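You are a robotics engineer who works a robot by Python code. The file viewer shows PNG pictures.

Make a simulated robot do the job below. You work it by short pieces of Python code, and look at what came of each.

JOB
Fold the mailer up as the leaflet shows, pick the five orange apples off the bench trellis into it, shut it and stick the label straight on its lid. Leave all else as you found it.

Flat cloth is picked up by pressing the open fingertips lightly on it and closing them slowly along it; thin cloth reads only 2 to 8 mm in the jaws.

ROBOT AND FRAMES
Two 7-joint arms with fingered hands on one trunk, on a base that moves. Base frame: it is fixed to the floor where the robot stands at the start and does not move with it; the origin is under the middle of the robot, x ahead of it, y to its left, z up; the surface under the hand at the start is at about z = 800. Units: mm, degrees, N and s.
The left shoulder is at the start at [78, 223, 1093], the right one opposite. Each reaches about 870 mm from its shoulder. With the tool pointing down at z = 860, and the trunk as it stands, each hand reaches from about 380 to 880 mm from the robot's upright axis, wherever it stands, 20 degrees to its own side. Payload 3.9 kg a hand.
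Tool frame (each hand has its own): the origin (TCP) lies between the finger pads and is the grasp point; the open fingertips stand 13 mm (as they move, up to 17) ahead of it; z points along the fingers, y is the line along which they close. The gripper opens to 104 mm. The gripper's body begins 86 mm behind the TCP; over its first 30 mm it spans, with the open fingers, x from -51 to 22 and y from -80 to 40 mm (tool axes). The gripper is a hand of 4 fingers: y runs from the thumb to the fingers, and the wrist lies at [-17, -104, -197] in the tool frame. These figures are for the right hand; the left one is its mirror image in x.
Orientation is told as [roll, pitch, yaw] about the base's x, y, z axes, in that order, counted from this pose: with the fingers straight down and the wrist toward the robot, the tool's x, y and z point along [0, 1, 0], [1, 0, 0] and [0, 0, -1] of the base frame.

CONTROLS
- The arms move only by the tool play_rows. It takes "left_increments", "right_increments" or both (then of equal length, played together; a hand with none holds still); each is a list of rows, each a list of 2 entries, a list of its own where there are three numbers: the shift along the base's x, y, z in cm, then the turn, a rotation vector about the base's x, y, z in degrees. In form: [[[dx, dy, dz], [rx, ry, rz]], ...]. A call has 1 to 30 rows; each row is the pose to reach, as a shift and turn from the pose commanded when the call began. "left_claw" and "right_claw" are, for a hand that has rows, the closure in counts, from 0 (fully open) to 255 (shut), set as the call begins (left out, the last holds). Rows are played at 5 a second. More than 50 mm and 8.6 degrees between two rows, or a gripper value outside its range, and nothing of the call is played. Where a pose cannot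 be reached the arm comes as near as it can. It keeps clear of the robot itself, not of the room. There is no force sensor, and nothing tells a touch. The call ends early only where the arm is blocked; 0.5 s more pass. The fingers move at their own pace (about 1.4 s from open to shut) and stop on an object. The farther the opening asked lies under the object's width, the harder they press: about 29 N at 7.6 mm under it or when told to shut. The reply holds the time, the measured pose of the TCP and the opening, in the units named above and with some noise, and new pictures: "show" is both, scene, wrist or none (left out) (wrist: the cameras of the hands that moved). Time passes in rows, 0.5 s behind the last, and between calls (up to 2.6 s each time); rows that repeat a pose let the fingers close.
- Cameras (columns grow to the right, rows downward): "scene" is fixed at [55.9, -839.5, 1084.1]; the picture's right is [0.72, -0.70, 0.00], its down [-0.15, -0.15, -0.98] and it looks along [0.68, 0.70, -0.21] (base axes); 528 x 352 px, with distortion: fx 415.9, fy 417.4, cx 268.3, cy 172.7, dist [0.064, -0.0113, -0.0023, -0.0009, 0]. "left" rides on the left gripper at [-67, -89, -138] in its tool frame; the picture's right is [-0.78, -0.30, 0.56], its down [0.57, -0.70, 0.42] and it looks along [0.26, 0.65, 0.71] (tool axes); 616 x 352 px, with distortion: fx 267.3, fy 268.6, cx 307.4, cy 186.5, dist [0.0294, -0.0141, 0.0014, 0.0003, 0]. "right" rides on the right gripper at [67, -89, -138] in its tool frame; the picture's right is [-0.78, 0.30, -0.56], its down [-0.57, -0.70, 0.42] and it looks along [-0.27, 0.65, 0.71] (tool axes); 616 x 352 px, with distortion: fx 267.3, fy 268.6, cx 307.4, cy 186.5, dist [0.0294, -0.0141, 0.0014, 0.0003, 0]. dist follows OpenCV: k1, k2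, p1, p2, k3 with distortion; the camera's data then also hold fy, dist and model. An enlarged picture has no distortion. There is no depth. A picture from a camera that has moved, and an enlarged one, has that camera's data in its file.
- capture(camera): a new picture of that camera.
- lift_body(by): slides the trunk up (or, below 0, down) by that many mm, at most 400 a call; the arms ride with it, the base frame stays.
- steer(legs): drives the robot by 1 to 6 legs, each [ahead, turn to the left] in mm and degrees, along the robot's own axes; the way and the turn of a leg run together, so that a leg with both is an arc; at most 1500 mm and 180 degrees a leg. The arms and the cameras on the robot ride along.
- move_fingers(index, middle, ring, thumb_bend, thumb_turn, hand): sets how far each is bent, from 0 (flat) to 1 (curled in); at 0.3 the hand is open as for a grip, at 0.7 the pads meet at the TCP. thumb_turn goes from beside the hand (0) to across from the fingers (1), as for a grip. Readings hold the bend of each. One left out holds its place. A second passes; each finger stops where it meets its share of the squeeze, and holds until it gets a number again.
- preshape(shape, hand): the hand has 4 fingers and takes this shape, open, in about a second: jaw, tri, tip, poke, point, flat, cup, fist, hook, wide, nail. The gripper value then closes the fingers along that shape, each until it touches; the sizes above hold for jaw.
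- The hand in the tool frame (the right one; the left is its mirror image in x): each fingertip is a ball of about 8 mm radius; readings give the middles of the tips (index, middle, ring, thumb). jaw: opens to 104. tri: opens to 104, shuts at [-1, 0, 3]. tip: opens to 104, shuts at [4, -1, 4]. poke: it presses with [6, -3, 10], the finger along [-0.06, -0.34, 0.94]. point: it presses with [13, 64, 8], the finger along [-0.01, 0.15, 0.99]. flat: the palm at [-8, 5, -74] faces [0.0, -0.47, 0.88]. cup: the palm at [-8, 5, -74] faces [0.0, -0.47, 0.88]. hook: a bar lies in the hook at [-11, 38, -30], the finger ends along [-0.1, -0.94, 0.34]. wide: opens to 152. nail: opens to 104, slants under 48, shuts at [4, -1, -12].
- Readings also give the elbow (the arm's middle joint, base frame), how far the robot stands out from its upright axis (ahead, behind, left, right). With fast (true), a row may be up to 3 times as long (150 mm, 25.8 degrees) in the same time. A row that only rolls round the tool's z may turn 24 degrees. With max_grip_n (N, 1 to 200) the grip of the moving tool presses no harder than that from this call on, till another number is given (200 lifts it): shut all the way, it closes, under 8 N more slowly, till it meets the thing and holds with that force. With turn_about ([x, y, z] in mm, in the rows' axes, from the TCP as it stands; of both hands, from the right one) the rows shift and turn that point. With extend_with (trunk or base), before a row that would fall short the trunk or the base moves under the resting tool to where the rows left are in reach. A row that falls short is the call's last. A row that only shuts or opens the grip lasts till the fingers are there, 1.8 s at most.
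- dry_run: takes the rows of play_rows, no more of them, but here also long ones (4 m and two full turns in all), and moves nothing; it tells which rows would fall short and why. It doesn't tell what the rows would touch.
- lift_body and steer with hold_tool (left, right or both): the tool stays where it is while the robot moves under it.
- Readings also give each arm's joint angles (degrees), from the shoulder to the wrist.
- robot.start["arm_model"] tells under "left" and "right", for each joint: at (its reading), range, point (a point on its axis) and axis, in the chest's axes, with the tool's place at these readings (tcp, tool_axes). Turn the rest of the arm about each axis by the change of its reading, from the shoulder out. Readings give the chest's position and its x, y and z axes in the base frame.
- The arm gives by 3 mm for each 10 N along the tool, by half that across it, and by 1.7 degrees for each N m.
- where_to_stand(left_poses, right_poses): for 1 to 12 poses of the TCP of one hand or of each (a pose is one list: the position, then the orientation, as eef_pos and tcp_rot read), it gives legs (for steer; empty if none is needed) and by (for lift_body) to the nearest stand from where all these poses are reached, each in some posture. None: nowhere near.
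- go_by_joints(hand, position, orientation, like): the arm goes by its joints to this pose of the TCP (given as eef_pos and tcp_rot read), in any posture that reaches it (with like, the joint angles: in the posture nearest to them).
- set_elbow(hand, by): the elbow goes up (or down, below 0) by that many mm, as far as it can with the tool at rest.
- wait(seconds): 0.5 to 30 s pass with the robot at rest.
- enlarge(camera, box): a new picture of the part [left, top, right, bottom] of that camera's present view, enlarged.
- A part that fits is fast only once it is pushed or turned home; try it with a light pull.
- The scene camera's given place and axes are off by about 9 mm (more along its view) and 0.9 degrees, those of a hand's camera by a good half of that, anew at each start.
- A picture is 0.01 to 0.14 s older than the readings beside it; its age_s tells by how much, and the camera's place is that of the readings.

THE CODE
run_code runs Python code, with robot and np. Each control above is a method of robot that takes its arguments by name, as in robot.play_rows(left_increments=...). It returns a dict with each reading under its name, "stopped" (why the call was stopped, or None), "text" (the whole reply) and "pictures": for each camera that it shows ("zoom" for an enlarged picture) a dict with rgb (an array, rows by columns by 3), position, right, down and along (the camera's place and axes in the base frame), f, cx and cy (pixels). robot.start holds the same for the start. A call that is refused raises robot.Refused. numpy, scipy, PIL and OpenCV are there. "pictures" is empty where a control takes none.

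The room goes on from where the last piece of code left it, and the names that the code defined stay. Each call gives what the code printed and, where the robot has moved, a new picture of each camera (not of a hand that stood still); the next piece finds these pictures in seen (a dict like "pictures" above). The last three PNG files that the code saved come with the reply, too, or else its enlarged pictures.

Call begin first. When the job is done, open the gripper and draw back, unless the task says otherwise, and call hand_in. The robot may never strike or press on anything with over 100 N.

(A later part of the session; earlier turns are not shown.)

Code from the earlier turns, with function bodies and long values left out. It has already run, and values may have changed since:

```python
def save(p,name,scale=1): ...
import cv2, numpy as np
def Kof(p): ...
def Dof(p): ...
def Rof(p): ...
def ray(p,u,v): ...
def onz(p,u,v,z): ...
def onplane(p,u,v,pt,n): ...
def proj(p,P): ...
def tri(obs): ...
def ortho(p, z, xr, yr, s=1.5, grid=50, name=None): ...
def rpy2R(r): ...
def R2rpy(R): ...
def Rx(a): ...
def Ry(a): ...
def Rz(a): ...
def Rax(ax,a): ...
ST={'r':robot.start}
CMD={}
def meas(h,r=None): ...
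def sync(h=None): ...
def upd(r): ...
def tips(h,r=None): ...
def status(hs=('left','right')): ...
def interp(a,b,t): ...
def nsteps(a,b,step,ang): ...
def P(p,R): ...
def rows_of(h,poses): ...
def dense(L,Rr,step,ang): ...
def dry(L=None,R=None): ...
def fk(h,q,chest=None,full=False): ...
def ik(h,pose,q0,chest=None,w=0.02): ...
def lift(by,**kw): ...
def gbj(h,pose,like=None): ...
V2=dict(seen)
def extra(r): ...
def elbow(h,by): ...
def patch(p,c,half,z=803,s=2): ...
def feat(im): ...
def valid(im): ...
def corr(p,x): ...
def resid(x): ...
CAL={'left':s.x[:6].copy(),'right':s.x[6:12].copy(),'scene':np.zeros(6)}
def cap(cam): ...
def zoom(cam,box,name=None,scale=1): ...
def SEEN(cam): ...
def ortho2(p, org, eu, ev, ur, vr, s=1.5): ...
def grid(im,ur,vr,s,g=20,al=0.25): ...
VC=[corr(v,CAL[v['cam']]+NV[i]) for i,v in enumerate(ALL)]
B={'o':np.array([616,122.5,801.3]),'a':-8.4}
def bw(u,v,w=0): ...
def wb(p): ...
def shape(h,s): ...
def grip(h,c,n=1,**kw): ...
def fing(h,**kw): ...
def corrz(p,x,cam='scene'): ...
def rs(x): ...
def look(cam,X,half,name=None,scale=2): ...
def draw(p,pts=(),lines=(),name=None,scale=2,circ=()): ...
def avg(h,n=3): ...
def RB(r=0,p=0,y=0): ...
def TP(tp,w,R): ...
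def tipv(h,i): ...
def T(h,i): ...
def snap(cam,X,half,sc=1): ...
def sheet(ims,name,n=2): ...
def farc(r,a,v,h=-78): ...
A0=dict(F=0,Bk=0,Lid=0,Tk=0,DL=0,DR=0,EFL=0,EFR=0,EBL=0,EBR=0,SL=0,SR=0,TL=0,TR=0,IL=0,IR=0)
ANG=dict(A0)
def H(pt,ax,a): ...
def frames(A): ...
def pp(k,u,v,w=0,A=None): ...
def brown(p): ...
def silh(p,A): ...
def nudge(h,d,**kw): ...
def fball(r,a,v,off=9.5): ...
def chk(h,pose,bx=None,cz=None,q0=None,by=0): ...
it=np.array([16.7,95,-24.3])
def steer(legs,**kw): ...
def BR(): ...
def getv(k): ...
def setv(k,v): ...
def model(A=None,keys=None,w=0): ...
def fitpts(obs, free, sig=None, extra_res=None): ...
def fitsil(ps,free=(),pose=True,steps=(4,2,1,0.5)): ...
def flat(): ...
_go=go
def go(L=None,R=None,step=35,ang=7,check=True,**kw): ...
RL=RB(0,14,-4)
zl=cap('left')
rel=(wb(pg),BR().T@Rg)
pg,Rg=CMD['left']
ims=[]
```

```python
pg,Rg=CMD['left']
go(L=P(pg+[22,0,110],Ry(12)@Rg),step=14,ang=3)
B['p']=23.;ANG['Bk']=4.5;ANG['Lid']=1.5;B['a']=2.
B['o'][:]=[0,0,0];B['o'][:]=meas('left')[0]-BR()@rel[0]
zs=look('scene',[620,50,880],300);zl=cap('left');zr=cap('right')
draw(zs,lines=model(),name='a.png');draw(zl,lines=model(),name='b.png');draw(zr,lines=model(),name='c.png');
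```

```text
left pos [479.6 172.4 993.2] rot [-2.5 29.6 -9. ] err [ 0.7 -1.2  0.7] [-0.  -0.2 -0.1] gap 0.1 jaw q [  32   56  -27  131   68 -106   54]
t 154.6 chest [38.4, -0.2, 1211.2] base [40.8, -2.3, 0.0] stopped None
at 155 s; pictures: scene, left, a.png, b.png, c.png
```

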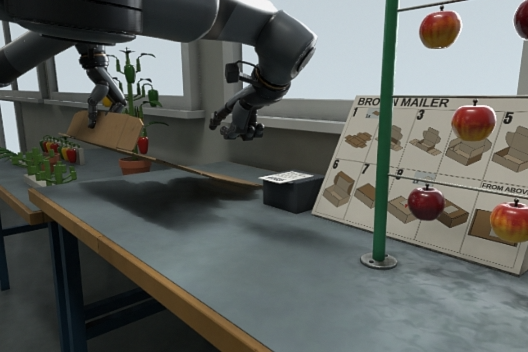

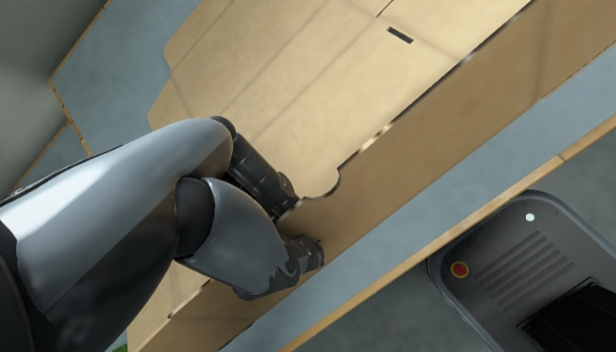

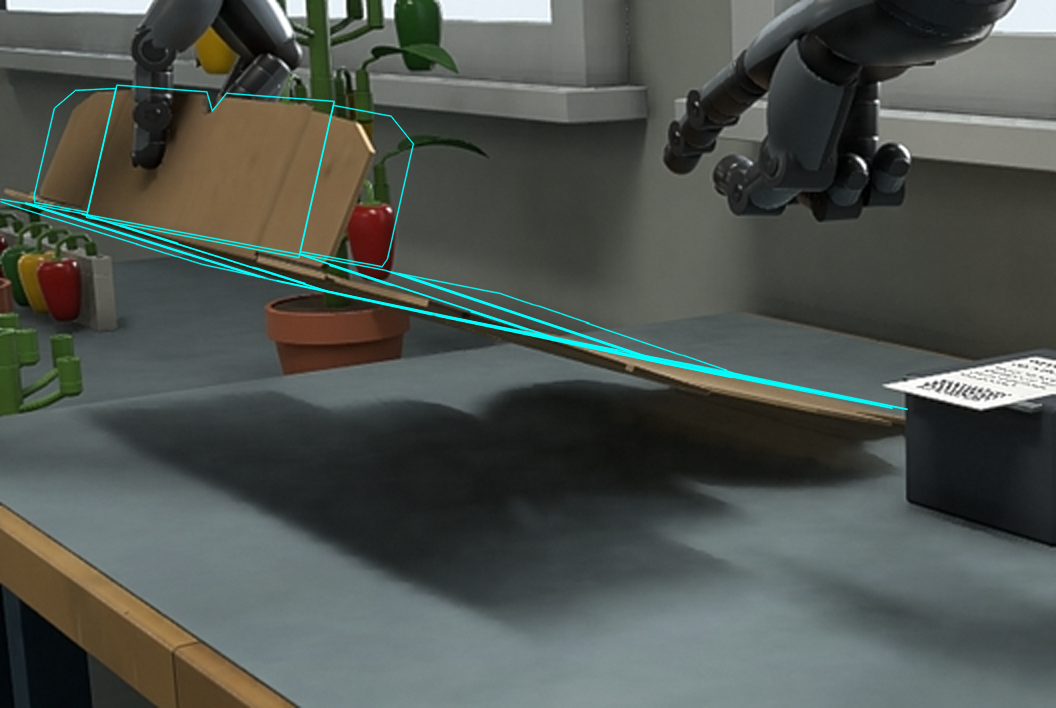

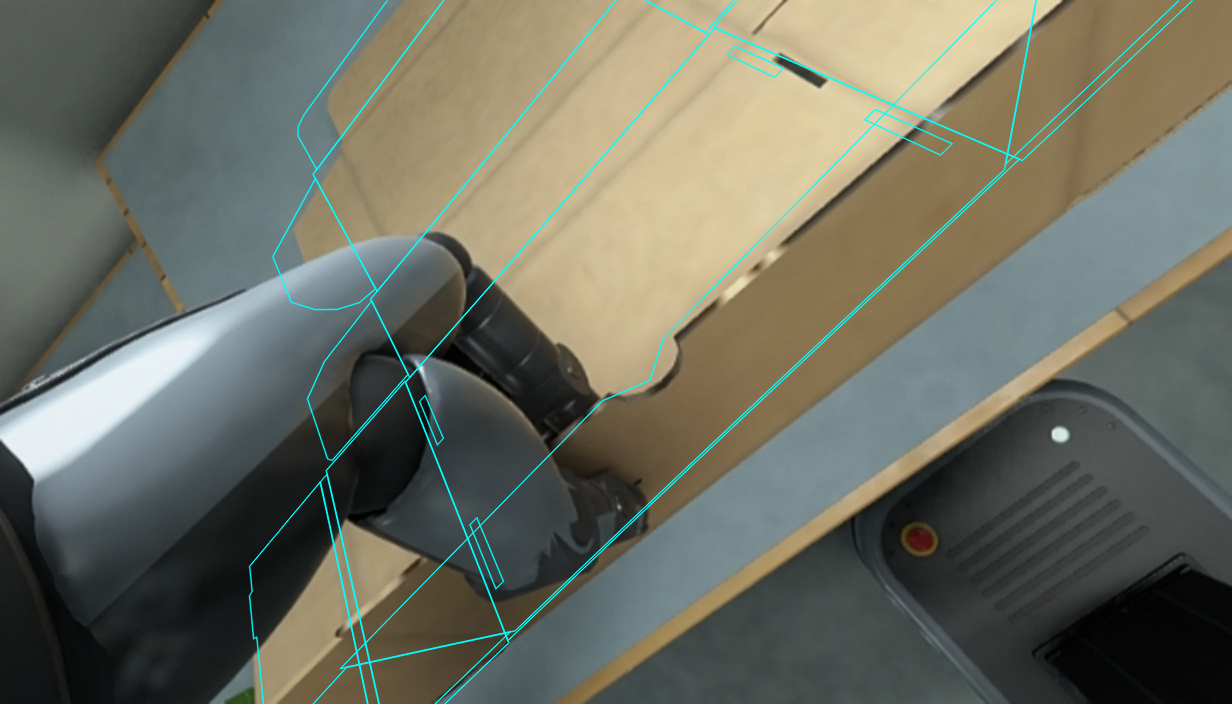

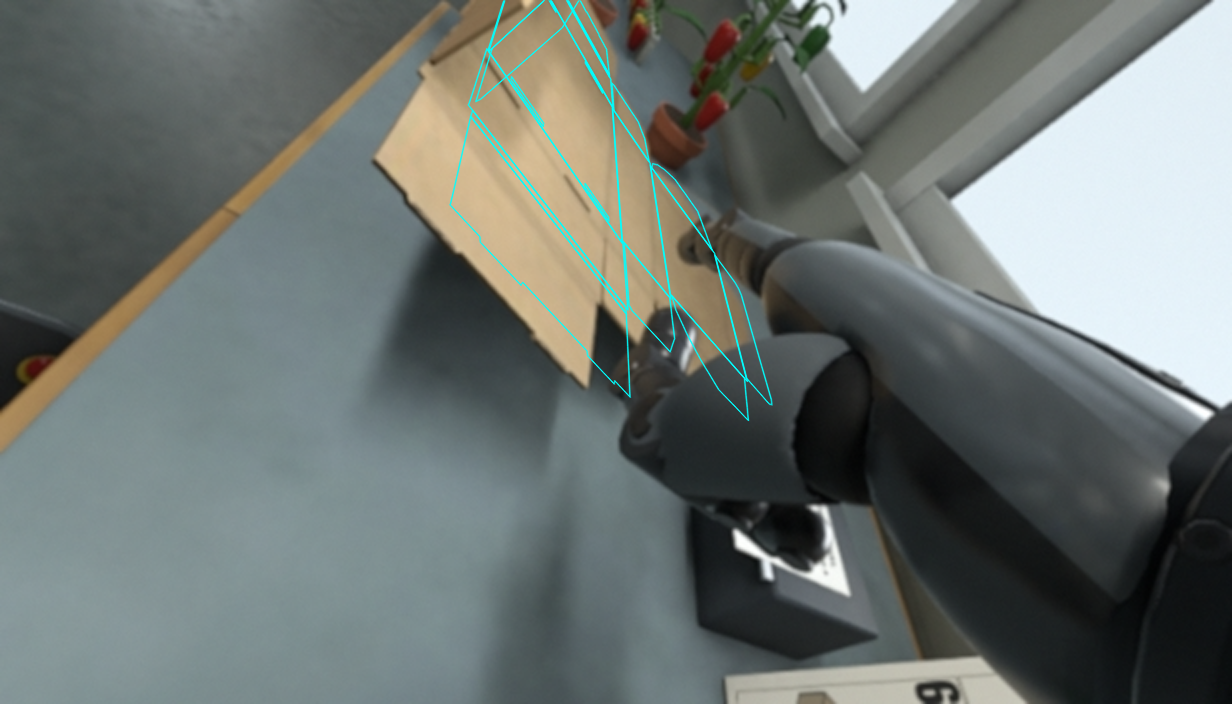

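```python
B['a']=-4
obs=[(zl,'floor',43,-119.5,801,70,2),(zl,'floor',84,-123,753,34,2),(zl,'F',-159,-11,677,337,2,-1.5),(zl,'Tk',388,105,328,97,2),(zl,'DL',290,183,295,232,2),
(zs,'EFR',-142,-200,373,151,2,-1.5),(zs,'EFR',-154,-176,361,122,2,-1.5),(zs,'IR',-76,-287,429,303,2),(zs,'IR',76,-287,631,368,2),
(zr,'IR',-76,-287,374,159,2),(zr,'IR',76,-287,586,386,2),(zr,'EFR',-86,-199,430,60,2,-3),(zr,'floor',43,-119.5,577,192,2)]
fitpts(obs,['x','y','z','a','p','r','F','Bk','Lid','SR'],extra_res=lambda:[min(bw(*pp('Tk',392,s*95))[2] for s in (1,-1))-802])
draw(zs,lines=model(),name='a.png')
for k,u,v in [('Bk',159,-122),('Bk',159,122),('EBR',142,-200),('EBR',154,-176),('DR',180,-149),('DR',200,-166),('DR',229,-183),('DR',290,-183),('IR',76,-287),('floor',-81,-126),('floor',-81,126),('Tk',392,-95),('Tk',392,95)]: print(k,u,v,bw(*pp(k,u,v)))
X=bw(*pp('Lid',166,-105));X[2]=833
for yw in [86,80,74]:
  for cz in [1210,1170]:
    print(yw,cz,chk('right',TP(it,X,rpy2R([0,-12,yw])),40,cz))
```

```text
{'x': 531.3, 'y': 131.1, 'z': 927.9, 'a': -2.6, 'p': 22.6, 'r': -0.0, 'F': 94.0, 'Bk': -3.2, 'Lid': 10.4, 'SR': 0.2} res [-1.  -0.3 -1.  -0.8 -0.1  0.9 -2.6  0.8  0.6 -0.9  1.  -0.4 -0.   0.4  0.1 -2.2 37.6  8.7 -1.9 -2.3  0.3  0.6 -2.6 -0.4 -0.7 -0. ]
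Bk 159 -122 [670.6   2.6 862.7]
Bk 159 122 [681.7 246.4 862.7]
EBR 142 -200 [651.8 -74.6 870.1]
EBR 154 -176 [663.7 -51.1 864.9]
DR 180 -149 [689.4 -25.3 857.2]
DR 200 -166 [707.9 -43.1 851.9]
DR 229 -183 [735.  -61.4 844.2]
DR 290 -183 [793.8 -64.1 827.9]
IR 76 -287 [ 588.6 -158.8  899.3]
floor -81 -126 [450.9   8.6 959. ]
floor -81 126 [462.3 260.3 959. ]
Tk 392 -95 [896.   19.4 800.7]
Tk 392 95 [904.6 209.2 800.7]
86 1210 q [ 52.  25. -43.  48. 101. -64. -77.] e 0 0 elbow [ 368. -286. 1070.] wrist [ 695. -213.  960.]
86 1170 q [ 52.  30. -44.  58. 101. -64. -70.] e 0 0 elbow [ 365. -310. 1038.] wrist [ 695. -213.  960.]
80 1210 q [ 47.  31. -46.  62.  99. -56. -67.] e 0 0 elbow [ 349. -319. 1058.] wrist [ 671. -214.  960.]
80 1170 q [ 48.  35. -46.  69.  98. -57. -60.] e 0 0 elbow [ 348. -337. 1030.] wrist [ 671. -214.  960.]
74 1210 q [ 43.  35. -47.  72.  94. -49. -56.] e 0 0 elbow [ 331. -342. 1051.] wrist [ 646. -212.  960.]
74 1170 q [ 44.  39. -47.  78.  93. -51. -50.] e 0 0 elbow [ 331. -358. 1024.] wrist [ 646. -212.  960.]
at 155 s; pictures: a.png
```

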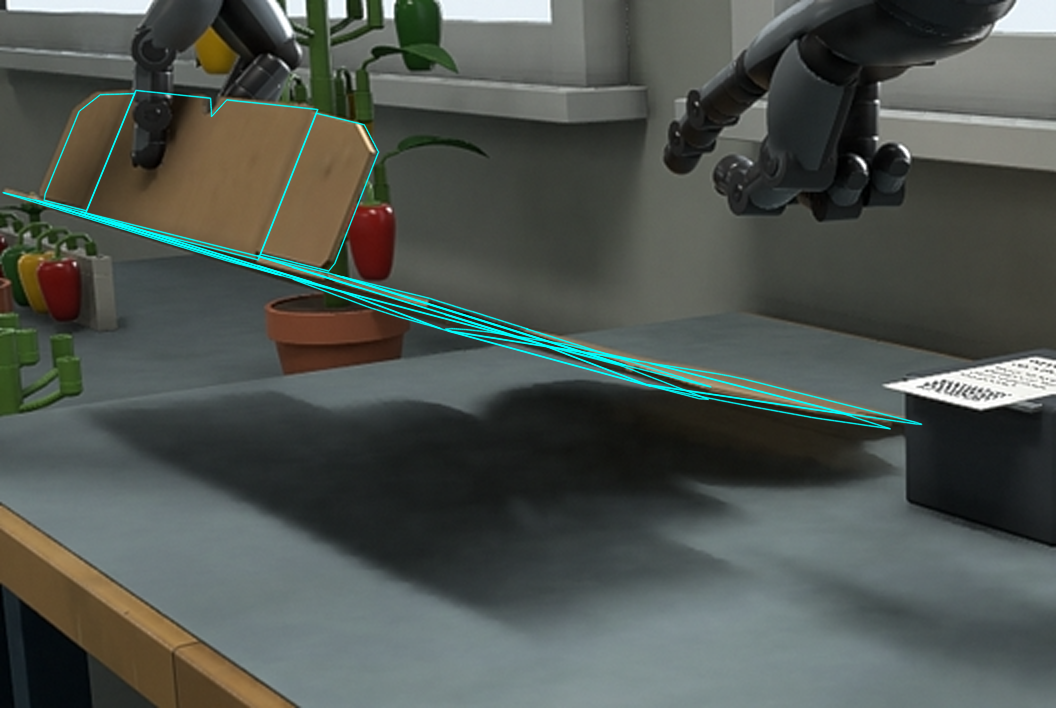

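```python
def crop(p,X,hp,sc):
    uv=proj(p,X)[0];u0,v0=int(uv[0]-hp),int(uv[1]-hp)
    q=dict(p);im=np.zeros((2*hp,2*hp,3),np.uint8);H_,W_=p['rgb'].shape[:2]
    a,b=max(v0,0),min(v0+2*hp,H_);c,d=max(u0,0),min(u0+2*hp,W_)
    im[a-v0:b-v0,c-u0:d-u0]=p['rgb'][a:b,c:d];q['rgb']=im;q['cx']=p['cx']-u0;q['cy']=p['cy']-v0
    return q
c1=crop(VC[3],[790,-190,860],55,5);c2=crop(corr(dict(V2['left']),CAL['left']),[790,-190,860],55,5)
sheet([draw(c1,scale=5),draw(c2,scale=5)],'a.png')
zp=look('scene',[790,-190,850],110,'b.png')
```

```text
at 155 s; pictures: a.png, b.png
```

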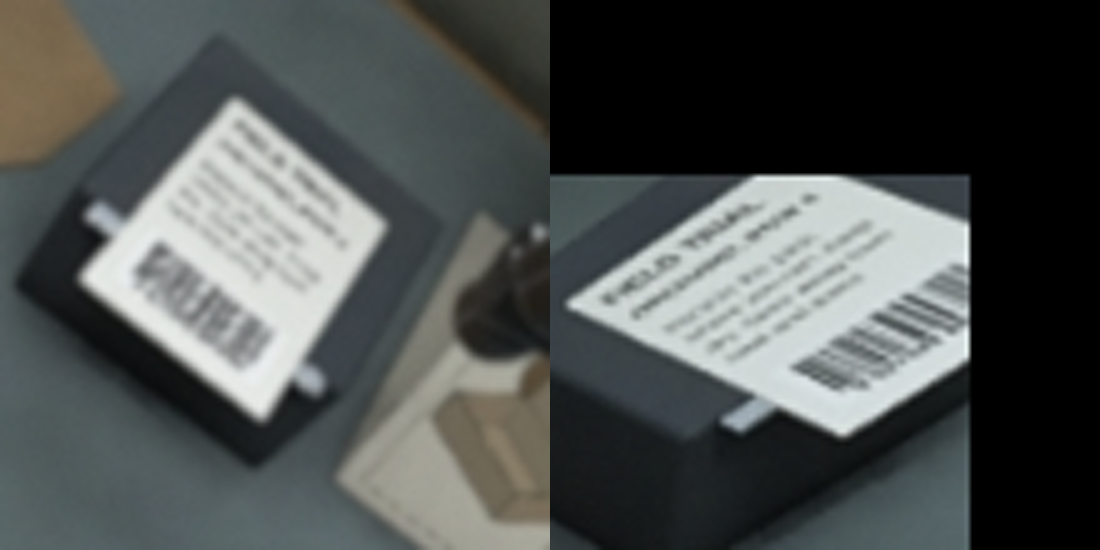

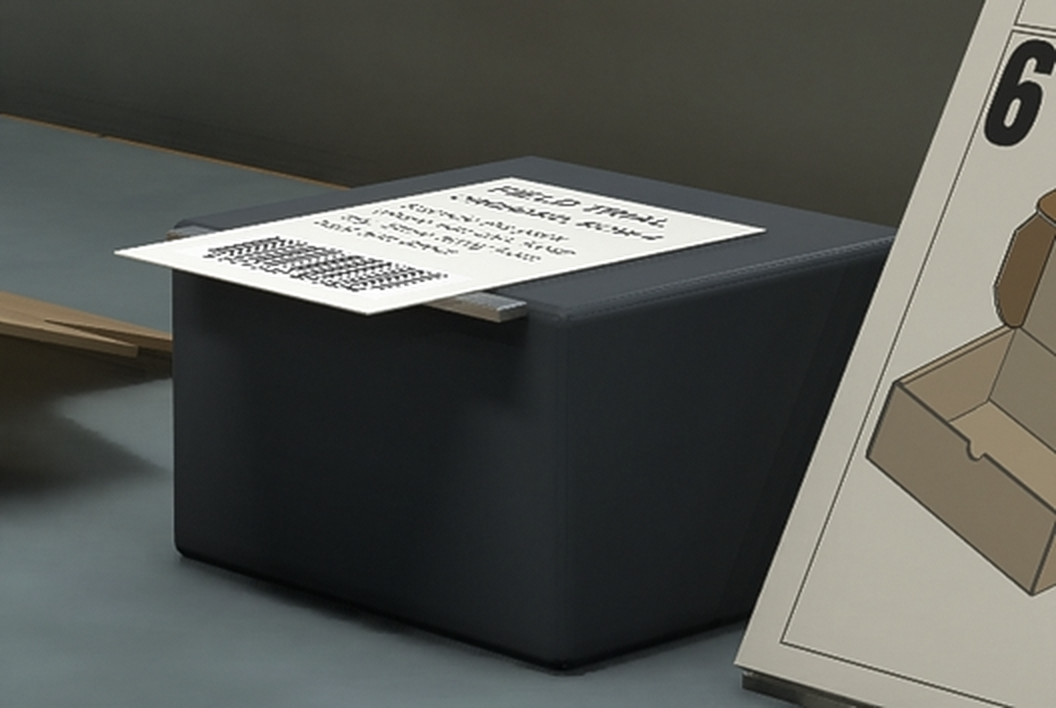

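```python
def O(p,c,r,s): return (p,(c+0.5)/s-0.5,(r+0.5)/s-0.5)
LAB=[tri([O(c1,80,276,5),O(c2,843-550,437,5),O(zp,114,252,2)]),tri([O(c1,263,423,5),O(zp,366,313,2)]),tri([O(c1,389,224,5),O(zp,766,230,2)]),tri([O(c1,235,96,5),O(c2,566-550,303,5),O(zp,511,178,2)])]
for l in LAB: print(l[0],np.round(l[1],1))
LAB=np.array([l[0] for l in LAB])
print('printer',tri([O(c1,14,287,5),O(zp,176,555,2)]),tri([O(c1,255,469,5),O(zp,562,672,2)]),tri([O(c1,218,32,5),O(zp,530,155,2)]))
print('leaflet corner',tri([O(c1,337,478,5),O(zp,734,664,2)]))
```

```text
[ 724.9 -131.3  873.8] [0.8 1.5 0.7]
[ 719.5 -208.8  874.4] [0.3 0.3]
[ 835.  -214.7  874.6] [0.3 0.3]
[ 839.2 -137.9  873.9] [0.7 1.3 0.7]
printer (array([ 760. , -113.6,  799.2]), [np.float64(0.24267714022618178), np.float64(0.24267714022620282)]) (array([ 754.1, -230.1,  799.1]), [np.float64(0.13383370679659412), np.float64(0.13383370679680753)]) (array([ 866.7, -118.6,  872.2]), [np.float64(1.1120046810487945), np.float64(1.1120046810490303)])
leaflet corner (array([ 770. , -261.2,  804.1]), [np.float64(0.32449885621419905), np.float64(0.3244988562139513)])
at 155 s; pictures: none, as the robot has not moved
```

```python
pg,Rg=CMD['left']
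go(L=P(pg+[-8,36,15],Ry(2)@Rg),step=6,ang=3)
B['o']+=np.array([-11,36,12]);B['p']+=2
RR=rpy2R([0,-8,88])
go(R=TP(it,[660,-45,930],RR))
zs=look('scene',[620,50,880],300);zl=cap('left');zr=cap('right')
draw(zs,lines=model(),name='a.png');draw(zr,lines=model(),name='c.png');
```

```text
left pos [ 470.5  209.  1008.2] rot [-2.8 31.2 -9. ] err [-0.4 -0.6  0.7] [-0.  -0.6  0.1] gap 0.1 jaw q [  32   68  -24  132   79 -101   52]
t 156.4 chest [38.1, -0.0, 1211.2] base [40.8, -2.3, 0.0] stopped None
right pos [ 673.  -135.6  890.8] rot [ 0.1 -8.  88. ] err [-0.5  0.6 -1.9] [0.  0.1 0. ] gap 46.6 fingers q [ 50  42 -41  72 102 -72 -65]
t 158.6 chest [38.4, 0.2, 1211.2] base [40.8, -2.3, 0.0] stopped None
at 159 s; pictures: scene, right, left, a.png, c.png
```

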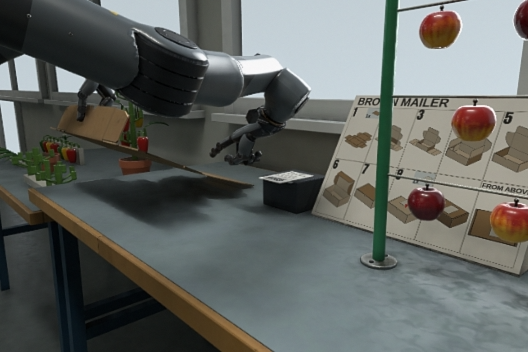

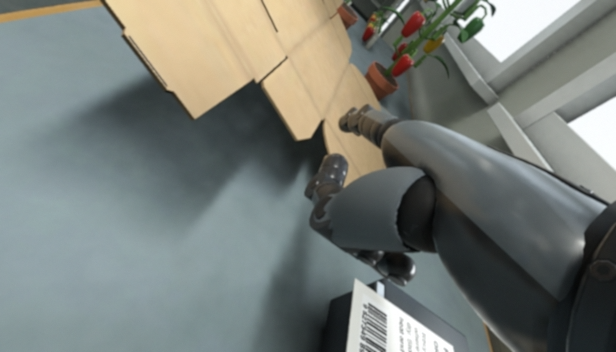

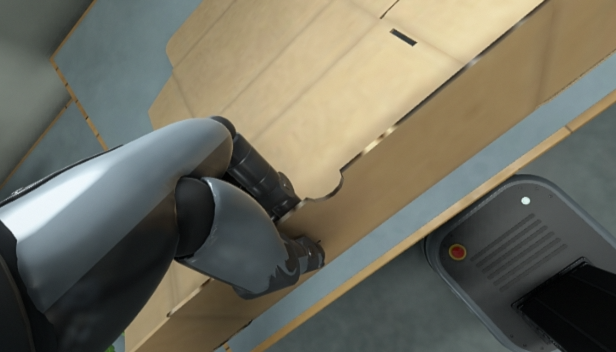

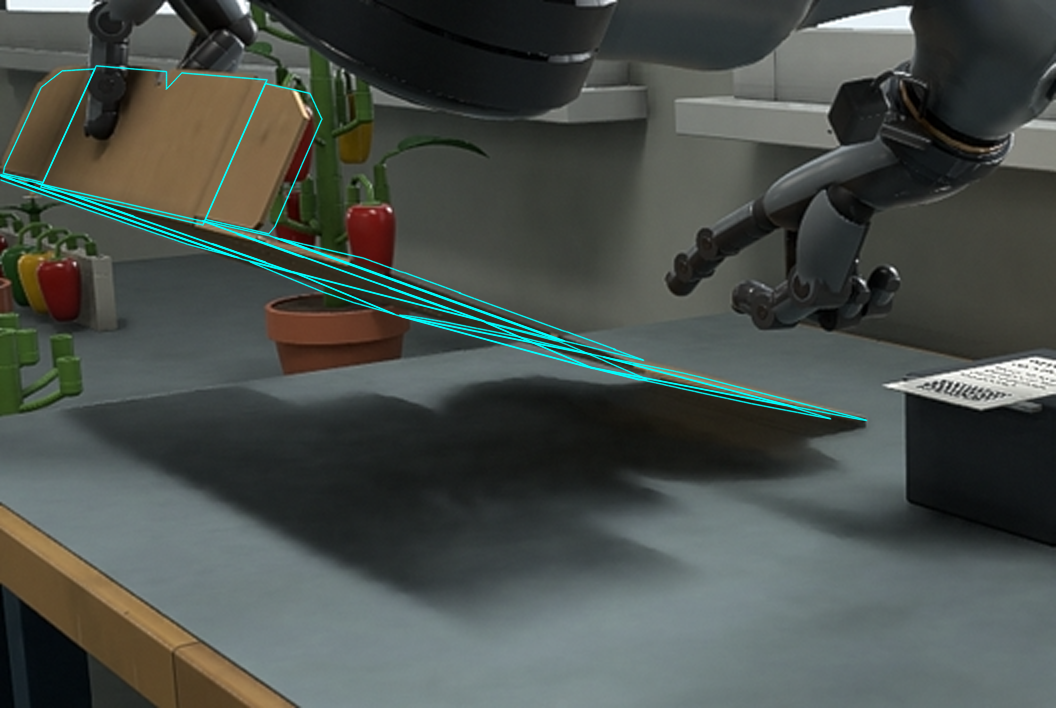

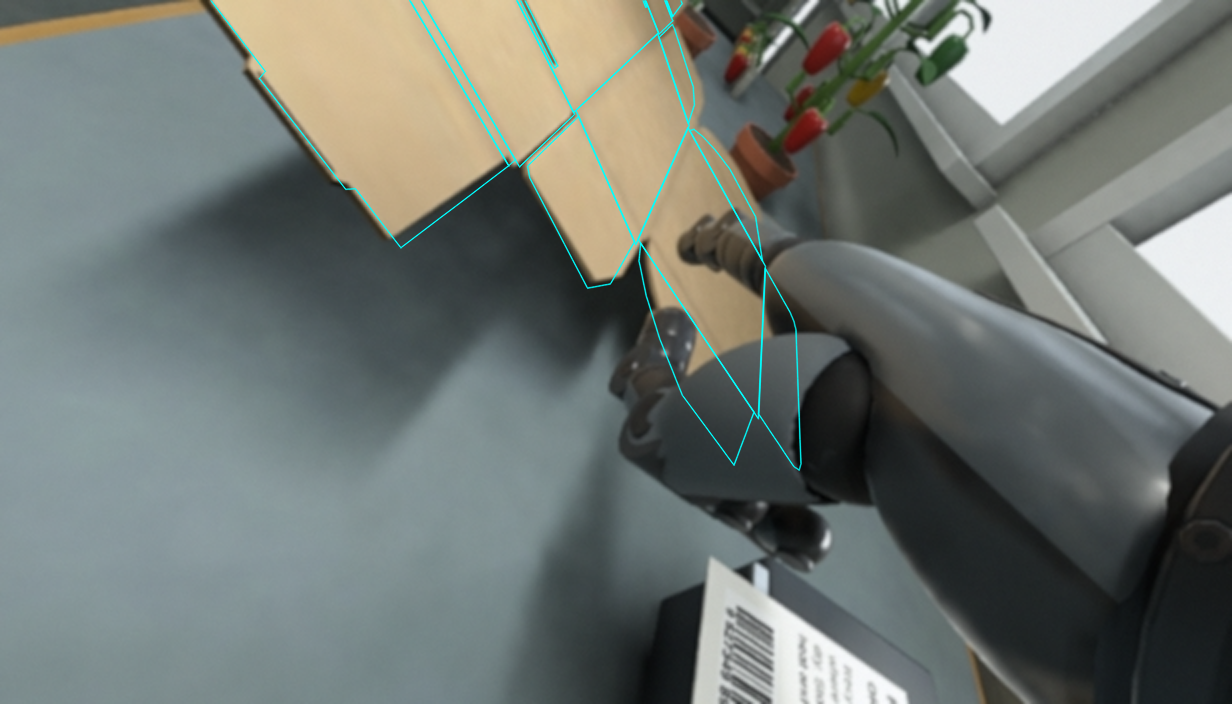

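```python
obs=[(zr,'IR',76,-287,390,236,2),(zr,'EBR',86,-199,524,173,2),(zr,'EBR',142,-200,593,281,2),(zr,'EBR',154,-176,620,276,2),(zr,'DR',162,-115,648,240,2),(zr,'floor',84,-123,573,114,2),
(zs,'EFR',-142,-200,311,111,2,-1.5),(zs,'Tk',388,-105,866,424,2),(zl,'floor',43,-119.5,806,74,2),(zl,'F',-159,-11,677,337,2,-1.5)]
fitpts(obs,['x','y','z','a','p','r','F','Bk','Lid'],extra_res=lambda:[min(bw(*pp('Tk',392,s*95))[2] for s in (1,-1))-802])
for k,u,v in [('Bk',159,-122),('EBR',142,-200),('EBR',154,-176),('DR',180,-149),('DR',200,-166),('DR',229,-183),('IR',76,-287)]: print(k,u,v,bw(*pp(k,u,v)))
X=bw(*pp('Lid',169,-104));X[2]=836;print(X)
RR=rpy2R([0,-8,90+B['a']]);f=RR@np.array([0,0.8,0.6])
go(R=[TP(it,X-f*70+[0,0,25],RR),TP(it,X-f*60,RR)],step=15)
zr=cap('right');draw(zr,lines=model(),name='b.png',scale=1.5)
go(R=TP(it,X,RR),step=10);print(tips('right')[0],tipv('right',0))
zs=look('scene',X,150);zr=cap('right')
draw(zs,name='a.png',circ=tips('right'));draw(zr,lines=model(),name='c.png',scale=1.5);
```

```text
{'x': 520.0, 'y': 168.4, 'z': 940.3, 'a': -3.1, 'p': 25.8, 'r': 0.0, 'F': 91.7, 'Bk': 4.0, 'Lid': 2.6} res [-0.1  1.5 -0.8 -2.2 -0.2 -0.2 -1.2  0.3  0.2 -1.8  0.3  0.4  0.4  0.3  0.6 -2.  -0.7 -0.8  0.1  0.5]
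Bk 159 -122 [658.4  38.8 876. ]
EBR 142 -200 [638.5 -38.2 882.3]
EBR 154 -176 [650.9 -14.9 877.9]
DR 180 -149 [676.7  10.8 869.1]
DR 200 -166 [694.7  -7.2 862.6]
DR 229 -183 [721.1 -25.6 853. ]
IR 76 -287 [ 573.2 -121.9  907.8]
[668.8  56.3 836. ]
right pos [678.3 -88.  827.7] rot [ 0.2 -7.9 87. ] err [ 0.5 -0.3  0. ] [-0.1  0.2  0.1] gap 46.6 fingers q [ 51  33 -46  63  99 -65 -67]
t 160.4 chest [39.7, 1.4, 1211.2] base [40.8, -2.3, 0.0] stopped None
right pos [680.9 -36.6 797.6] rot [ 0.1 -8.  86.9] err [ 0.3 -1.4 -1.1] [ 0.   0.1 -0. ] gap 46.4 fingers q [ 53  24 -47  54  96 -62 -69]
t 162.1 chest [39.6, 1.2, 1211.2] base [40.8, -2.3, 0.0] stopped None
[669.7  54.9 833.4] [ 16.2  94.9 -22.8]
at 162 s; pictures: scene, right, b.png, a.png, c.png
```

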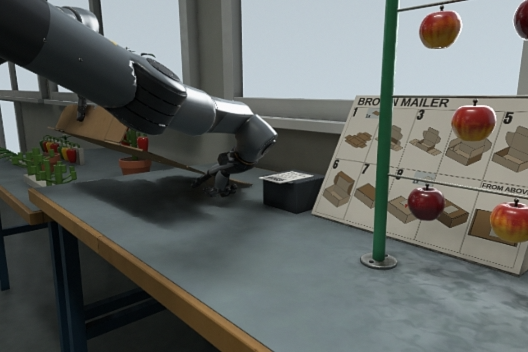

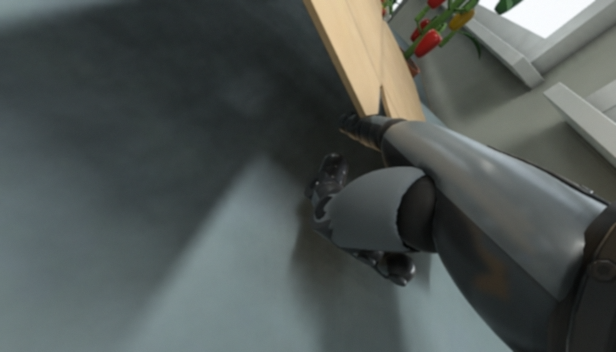

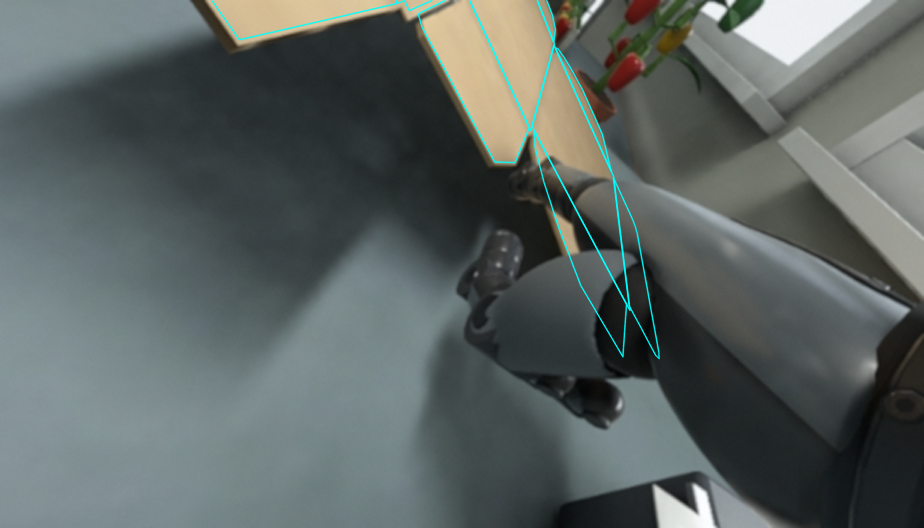

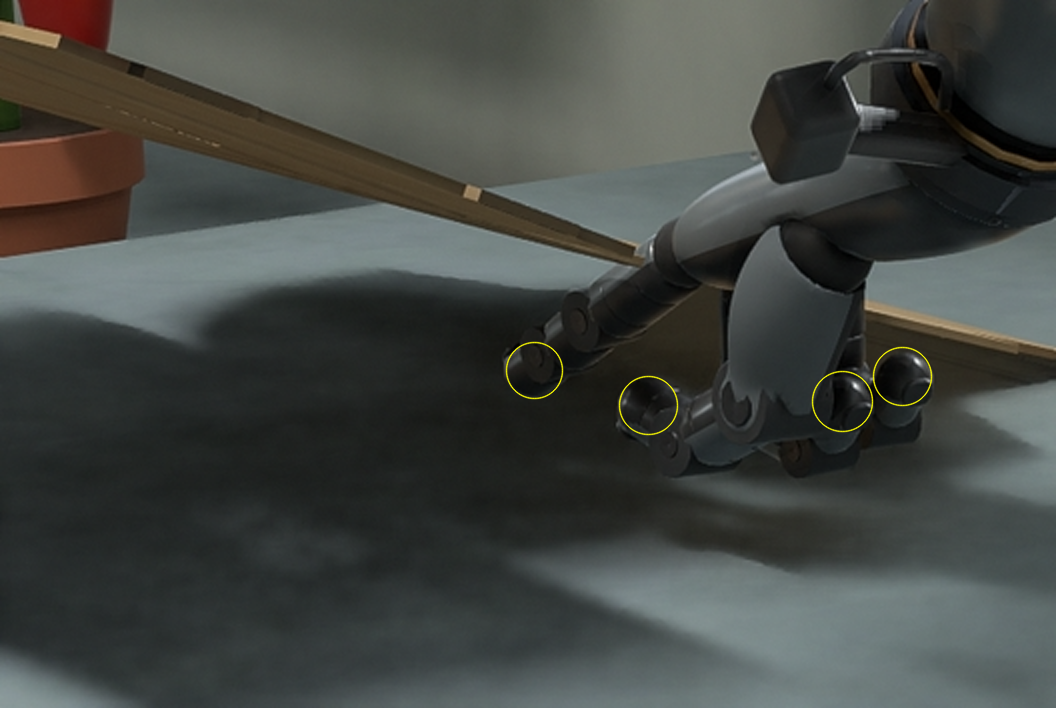

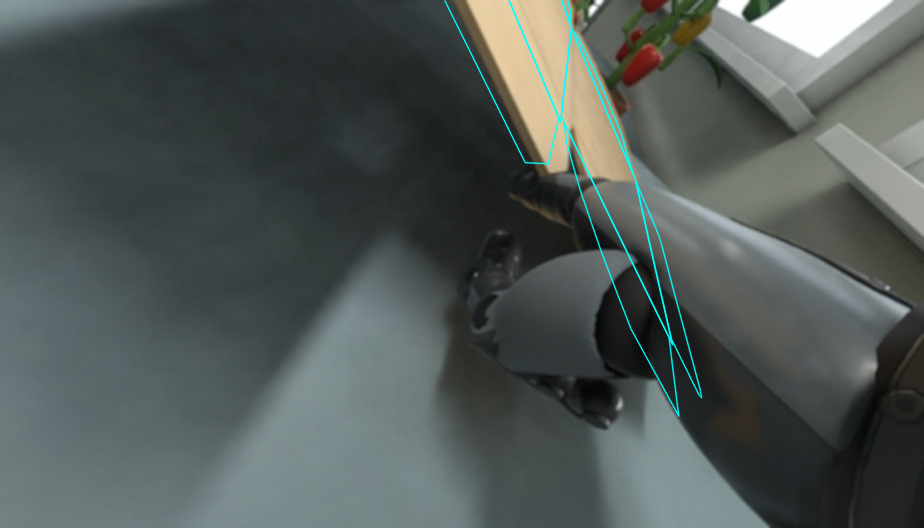

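```python
pg,Rg=CMD['left']
wp=[P([456,209,955],Ry(-6)@Rg),P([445,209,900],Ry(-12)@Rg),P([443,209,865],Ry(-16)@Rg),P([445,209,843],Ry(-18)@Rg)]
go(L=wp,step=12,ang=3);print(tips('right')[0],tipv('right',0))
B['o'][:]=[514,168,820];B['p']=13;ANG['Bk']=3;ANG['Lid']=-12;ANG['F']=87
zs=look('scene',[620,50,880],300);zl=cap('left');zr=cap('right')
draw(zs,lines=model(),name='a.png');draw(zl,lines=model(),name='b.png',scale=1.5);
```

```text
left pos [444.8 208.3 844.3] rot [ 0.3 13.7 -7.8] err [-0.2 -0.7  1.3] [ 0.2 -0.3  0.1] gap 0.1 jaw q [  5  68 -40 138  31 -72  55]
t 165.6 chest [39.5, 1.1, 1211.2] base [40.8, -2.3, 0.0] stopped None
[670.7  52.  830.4] [ 15.4  91.8 -20.2]
at 166 s; pictures: scene, left, a.png, b.png
```

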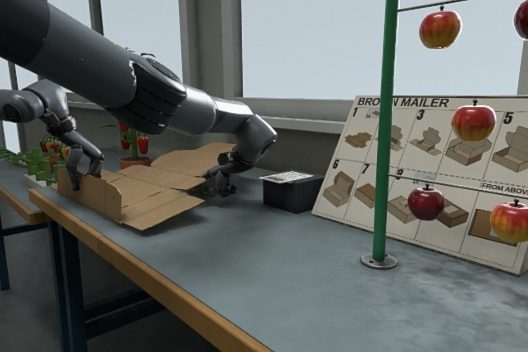

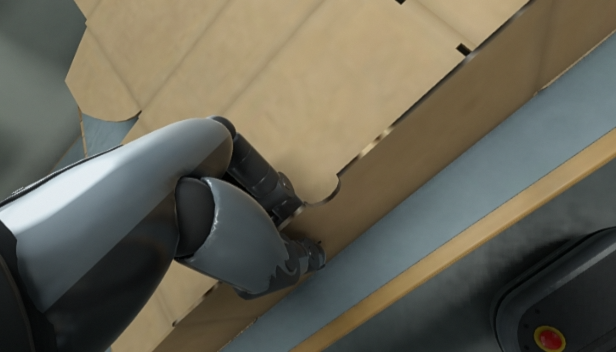

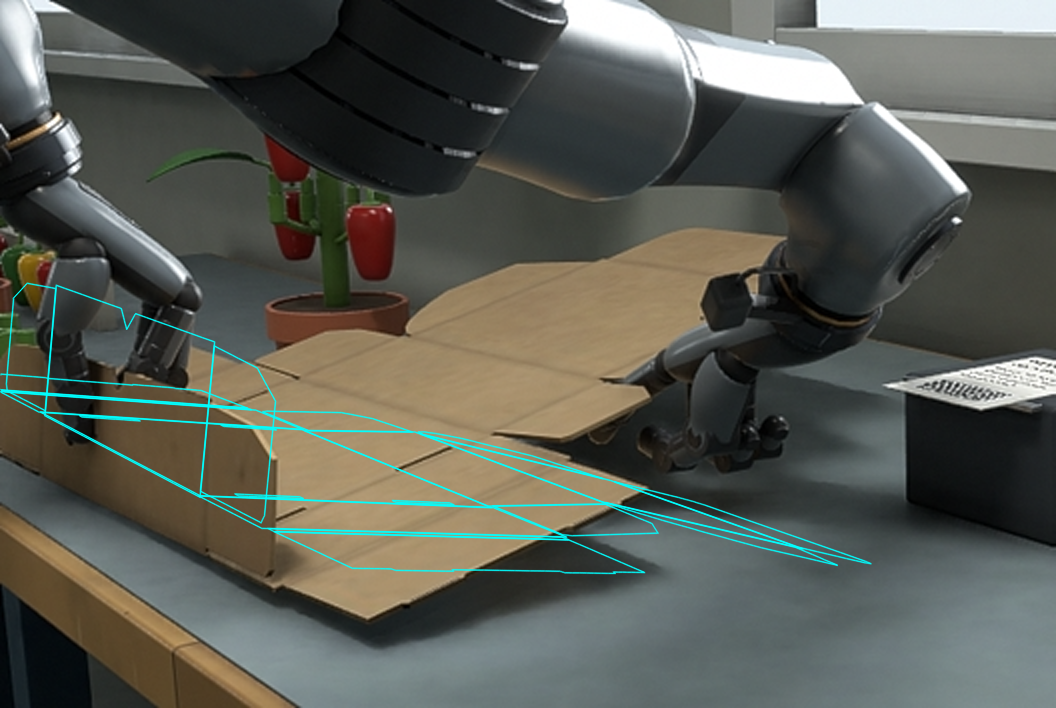

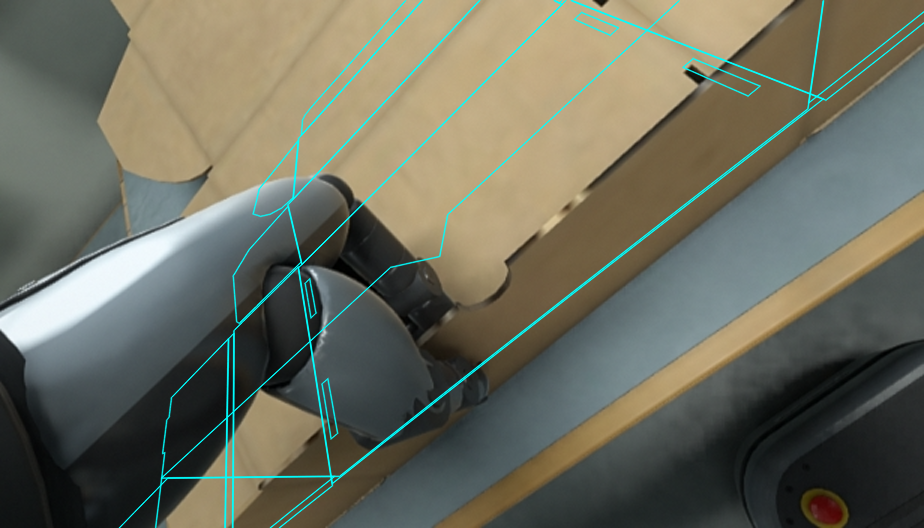

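```python
grip('left',120,2)
pg,Rg=CMD['left']
go(L=[P(pg+[10,0,65],Rg),P([520,150,915],[0,5,-8])],step=20,quiet=True)
grip('left',230,2)
B['o'][:]=[522,170,818];B['p']=-12;ANG['Bk']=3;ANG['Lid']=0;ANG['F']=87
zs=look('scene',[620,50,880],300);zl=cap('left')
fitsil([zs,zl],['F','Bk','Lid'],pose='xyzapr')
draw(zs,lines=model(),name='a.png');draw(zl,lines=model(),name='b.png',scale=1.5);
```

```text
left 120 [[-10.1, 34.3, 4.4], [10.9, 34.5, 4.2], [33.5, 35.3, 1.0], [0.2, -36.2, 2.8]] [0.49, 0.49, 0.49, 0.49, 1.0] 54.3 {}
left 230 [[-8.3, 12.2, 4.3], [10.3, 13.6, 4.4], [31.2, 12.8, 0.0], [0.0, -13.6, 2.5]] [0.66, 0.66, 0.66, 0.67, 1.0] 9.1 {}
{'x': 523.0, 'y': 179.5, 'z': 828.0, 'a': -3.2, 'p': -2.7, 'r': -7.3, 'F': 81.0, 'Bk': -2.2, 'Lid': -0.8}
at 174 s; pictures: scene, left, a.png, b.png
```

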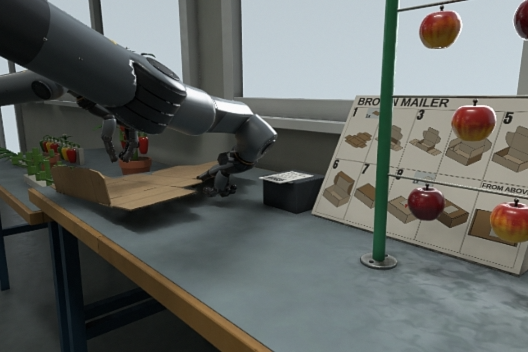

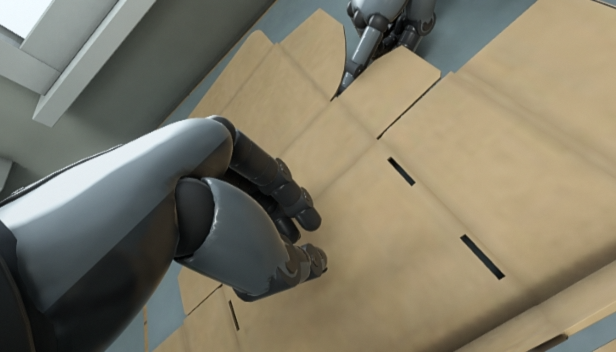

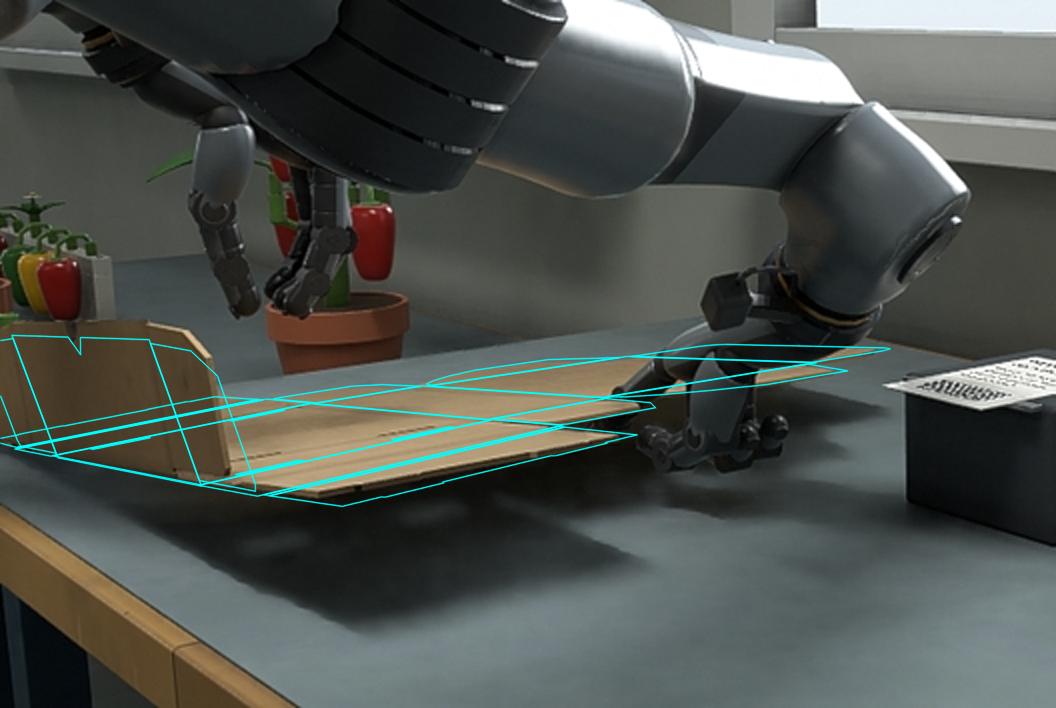

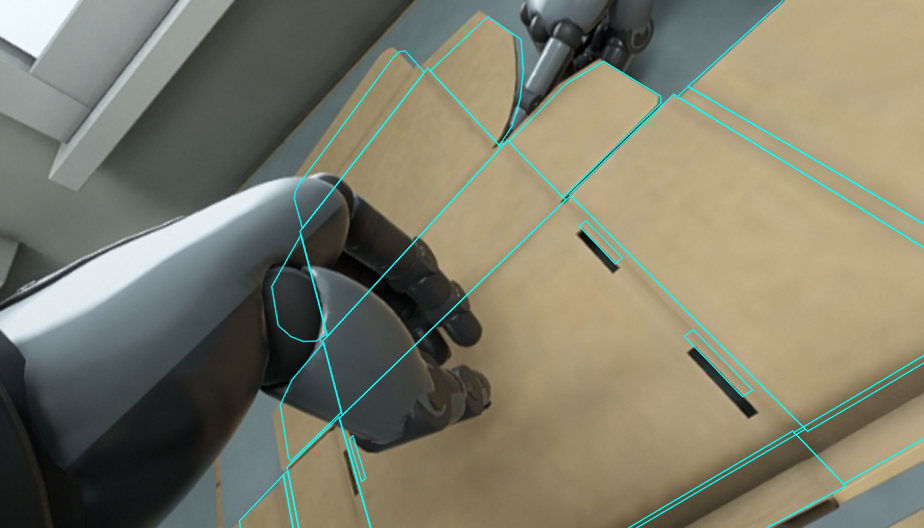

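```python
RL=rpy2R([0,0,-5])
go(L=P([538,142,860],RL),step=20,quiet=True)
go(L=P([538,142,818],RL),step=6,quiet=True);print(tips('right')[0],tipv('right',0))
go(L=P([538,142,810],RL),step=3);print(tips('right')[0],tipv('right',0),ST['r']['left_fingertips'])
flat();ANG['Bk']=28;ANG['Lid']=-3;ANG['F']=86
zs=look('scene',[620,50,880],300);zl=cap('left')
fitsil([zs,zl],['F','Bk','Lid'])
draw(zs,lines=model(),name='a.png');draw(zl,lines=model(),name='b.png',scale=1.5);
```

```text
[669.5  55.  836.7] [ 16.4  94.9 -24.5]
left pos [537.9 140.3 815.2] rot [-0.3 -0.5 -5.1] err [-0.1 -1.7  5.2] [-0.3 -0.5 -0.1] gap 9.2 jaw q [ 16  51 -53 120  10 -66  64]
t 179.7 chest [38.1, -0.8, 1211.1] base [40.8, -2.3, 0.0] stopped None
[668.6  55.4 836.8] [ 16.4  94.9 -24.5] [[-8.3, 12.2, 4.3], [10.3, 13.6, 4.4], [31.2, 12.8, 0.0], [0.0, -13.6, 2.5]]
{'x': 513.0, 'y': 207.5, 'a': -3.2, 'F': 93.5, 'Bk': 10.0, 'Lid': -15.0}
at 180 s; pictures: scene, left, a.png, b.png
```

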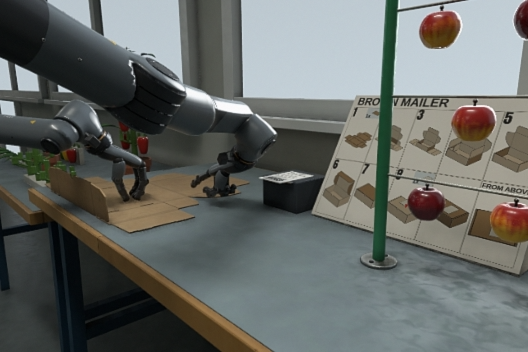

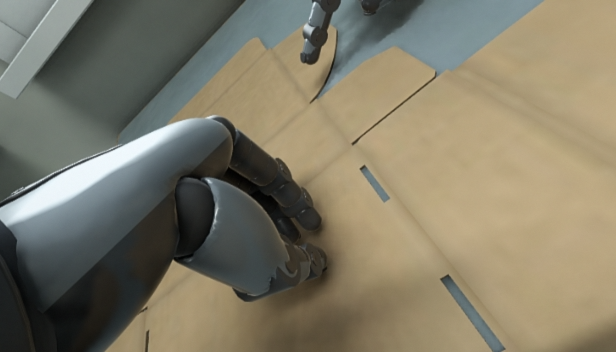

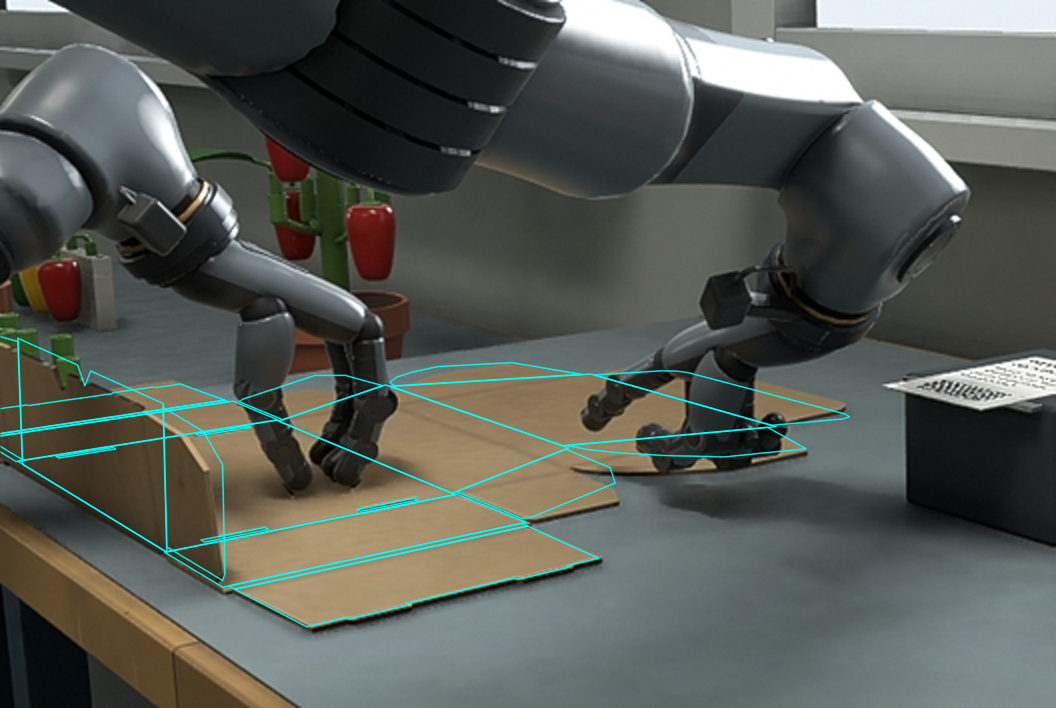

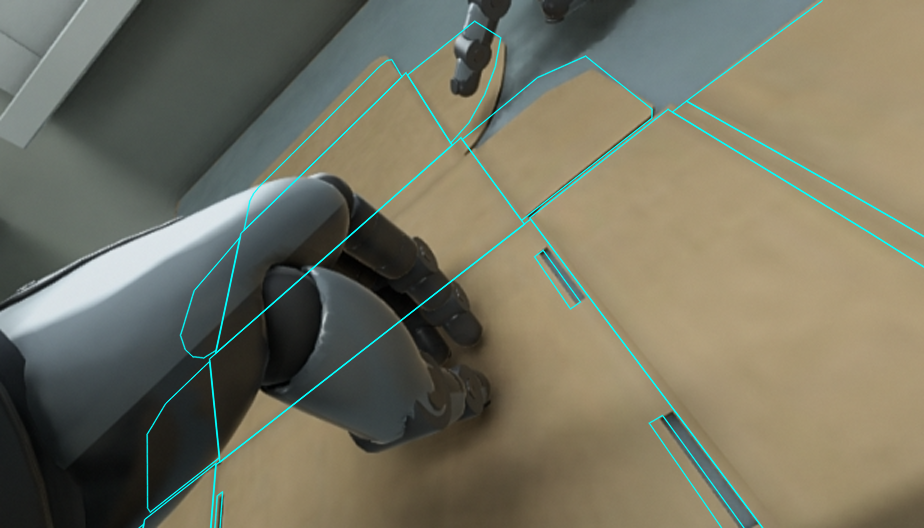

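```python
nudge('left',[0,0,40],quiet=True)
pg,Rg=CMD['right']
go(R=[P(pg+[0,0,40],Rg),P([600,-120,980],[0,-5,70])],L=[P([538,142,900],[0,0,-5]),P([540,300,1000],[0,15,-20])])
grip('left',0,2)
flat();ANG.update(A0);ANG['F']=86
zs=look('scene',[620,150,820],330);zl=cap('left');zr=cap('right')
fitsil([zs,zl,zr],['F'])
draw(zs,lines=model(),name='a.png');draw(zl,lines=model(),name='b.png',scale=1.5)
s1=cap('scene')
sheet([cv2.resize(np.ascontiguousarray(x['rgb'][125:215,0:165]),None,fx=3.5,fy=3.5,interpolation=cv2.INTER_CUBIC) for x in (V2['scene'],s1)],'c.png')
```

```text
left pos [ 537.6  301.4 1000.5] rot [ -0.2  14.7 -20.1] err [-2.4  1.4  0.5] [-0.3 -0.2 -0. ] gap 9.0 jaw q [ 19  81 -17 125  76 -76  24]
right pos [ 597.  -119.1  981.5] rot [ 0.  -4.9 69.8] err [-3.   0.9  1.5] [-0.1  0.  -0.2] gap 46.9 fingers q [ 43  62 -39 112  90 -60 -22]
t 182.6 chest [38.8, -0.1, 1212.4] base [40.8, -2.3, 0.0] stopped None
left 0 [[-11.8, 57.3, 3.6], [10.6, 59.0, 3.8], [35.2, 60.3, 0.1], [0.7, -60.1, 0.4]] [0.32, 0.3, 0.3, 0.34, 0.98] 96.5 {}
{'x': 512.0, 'y': 206.0, 'a': -2.6, 'F': 86.0}
at 188 s; pictures: scene, right, left, a.png, b.png, c.png
```

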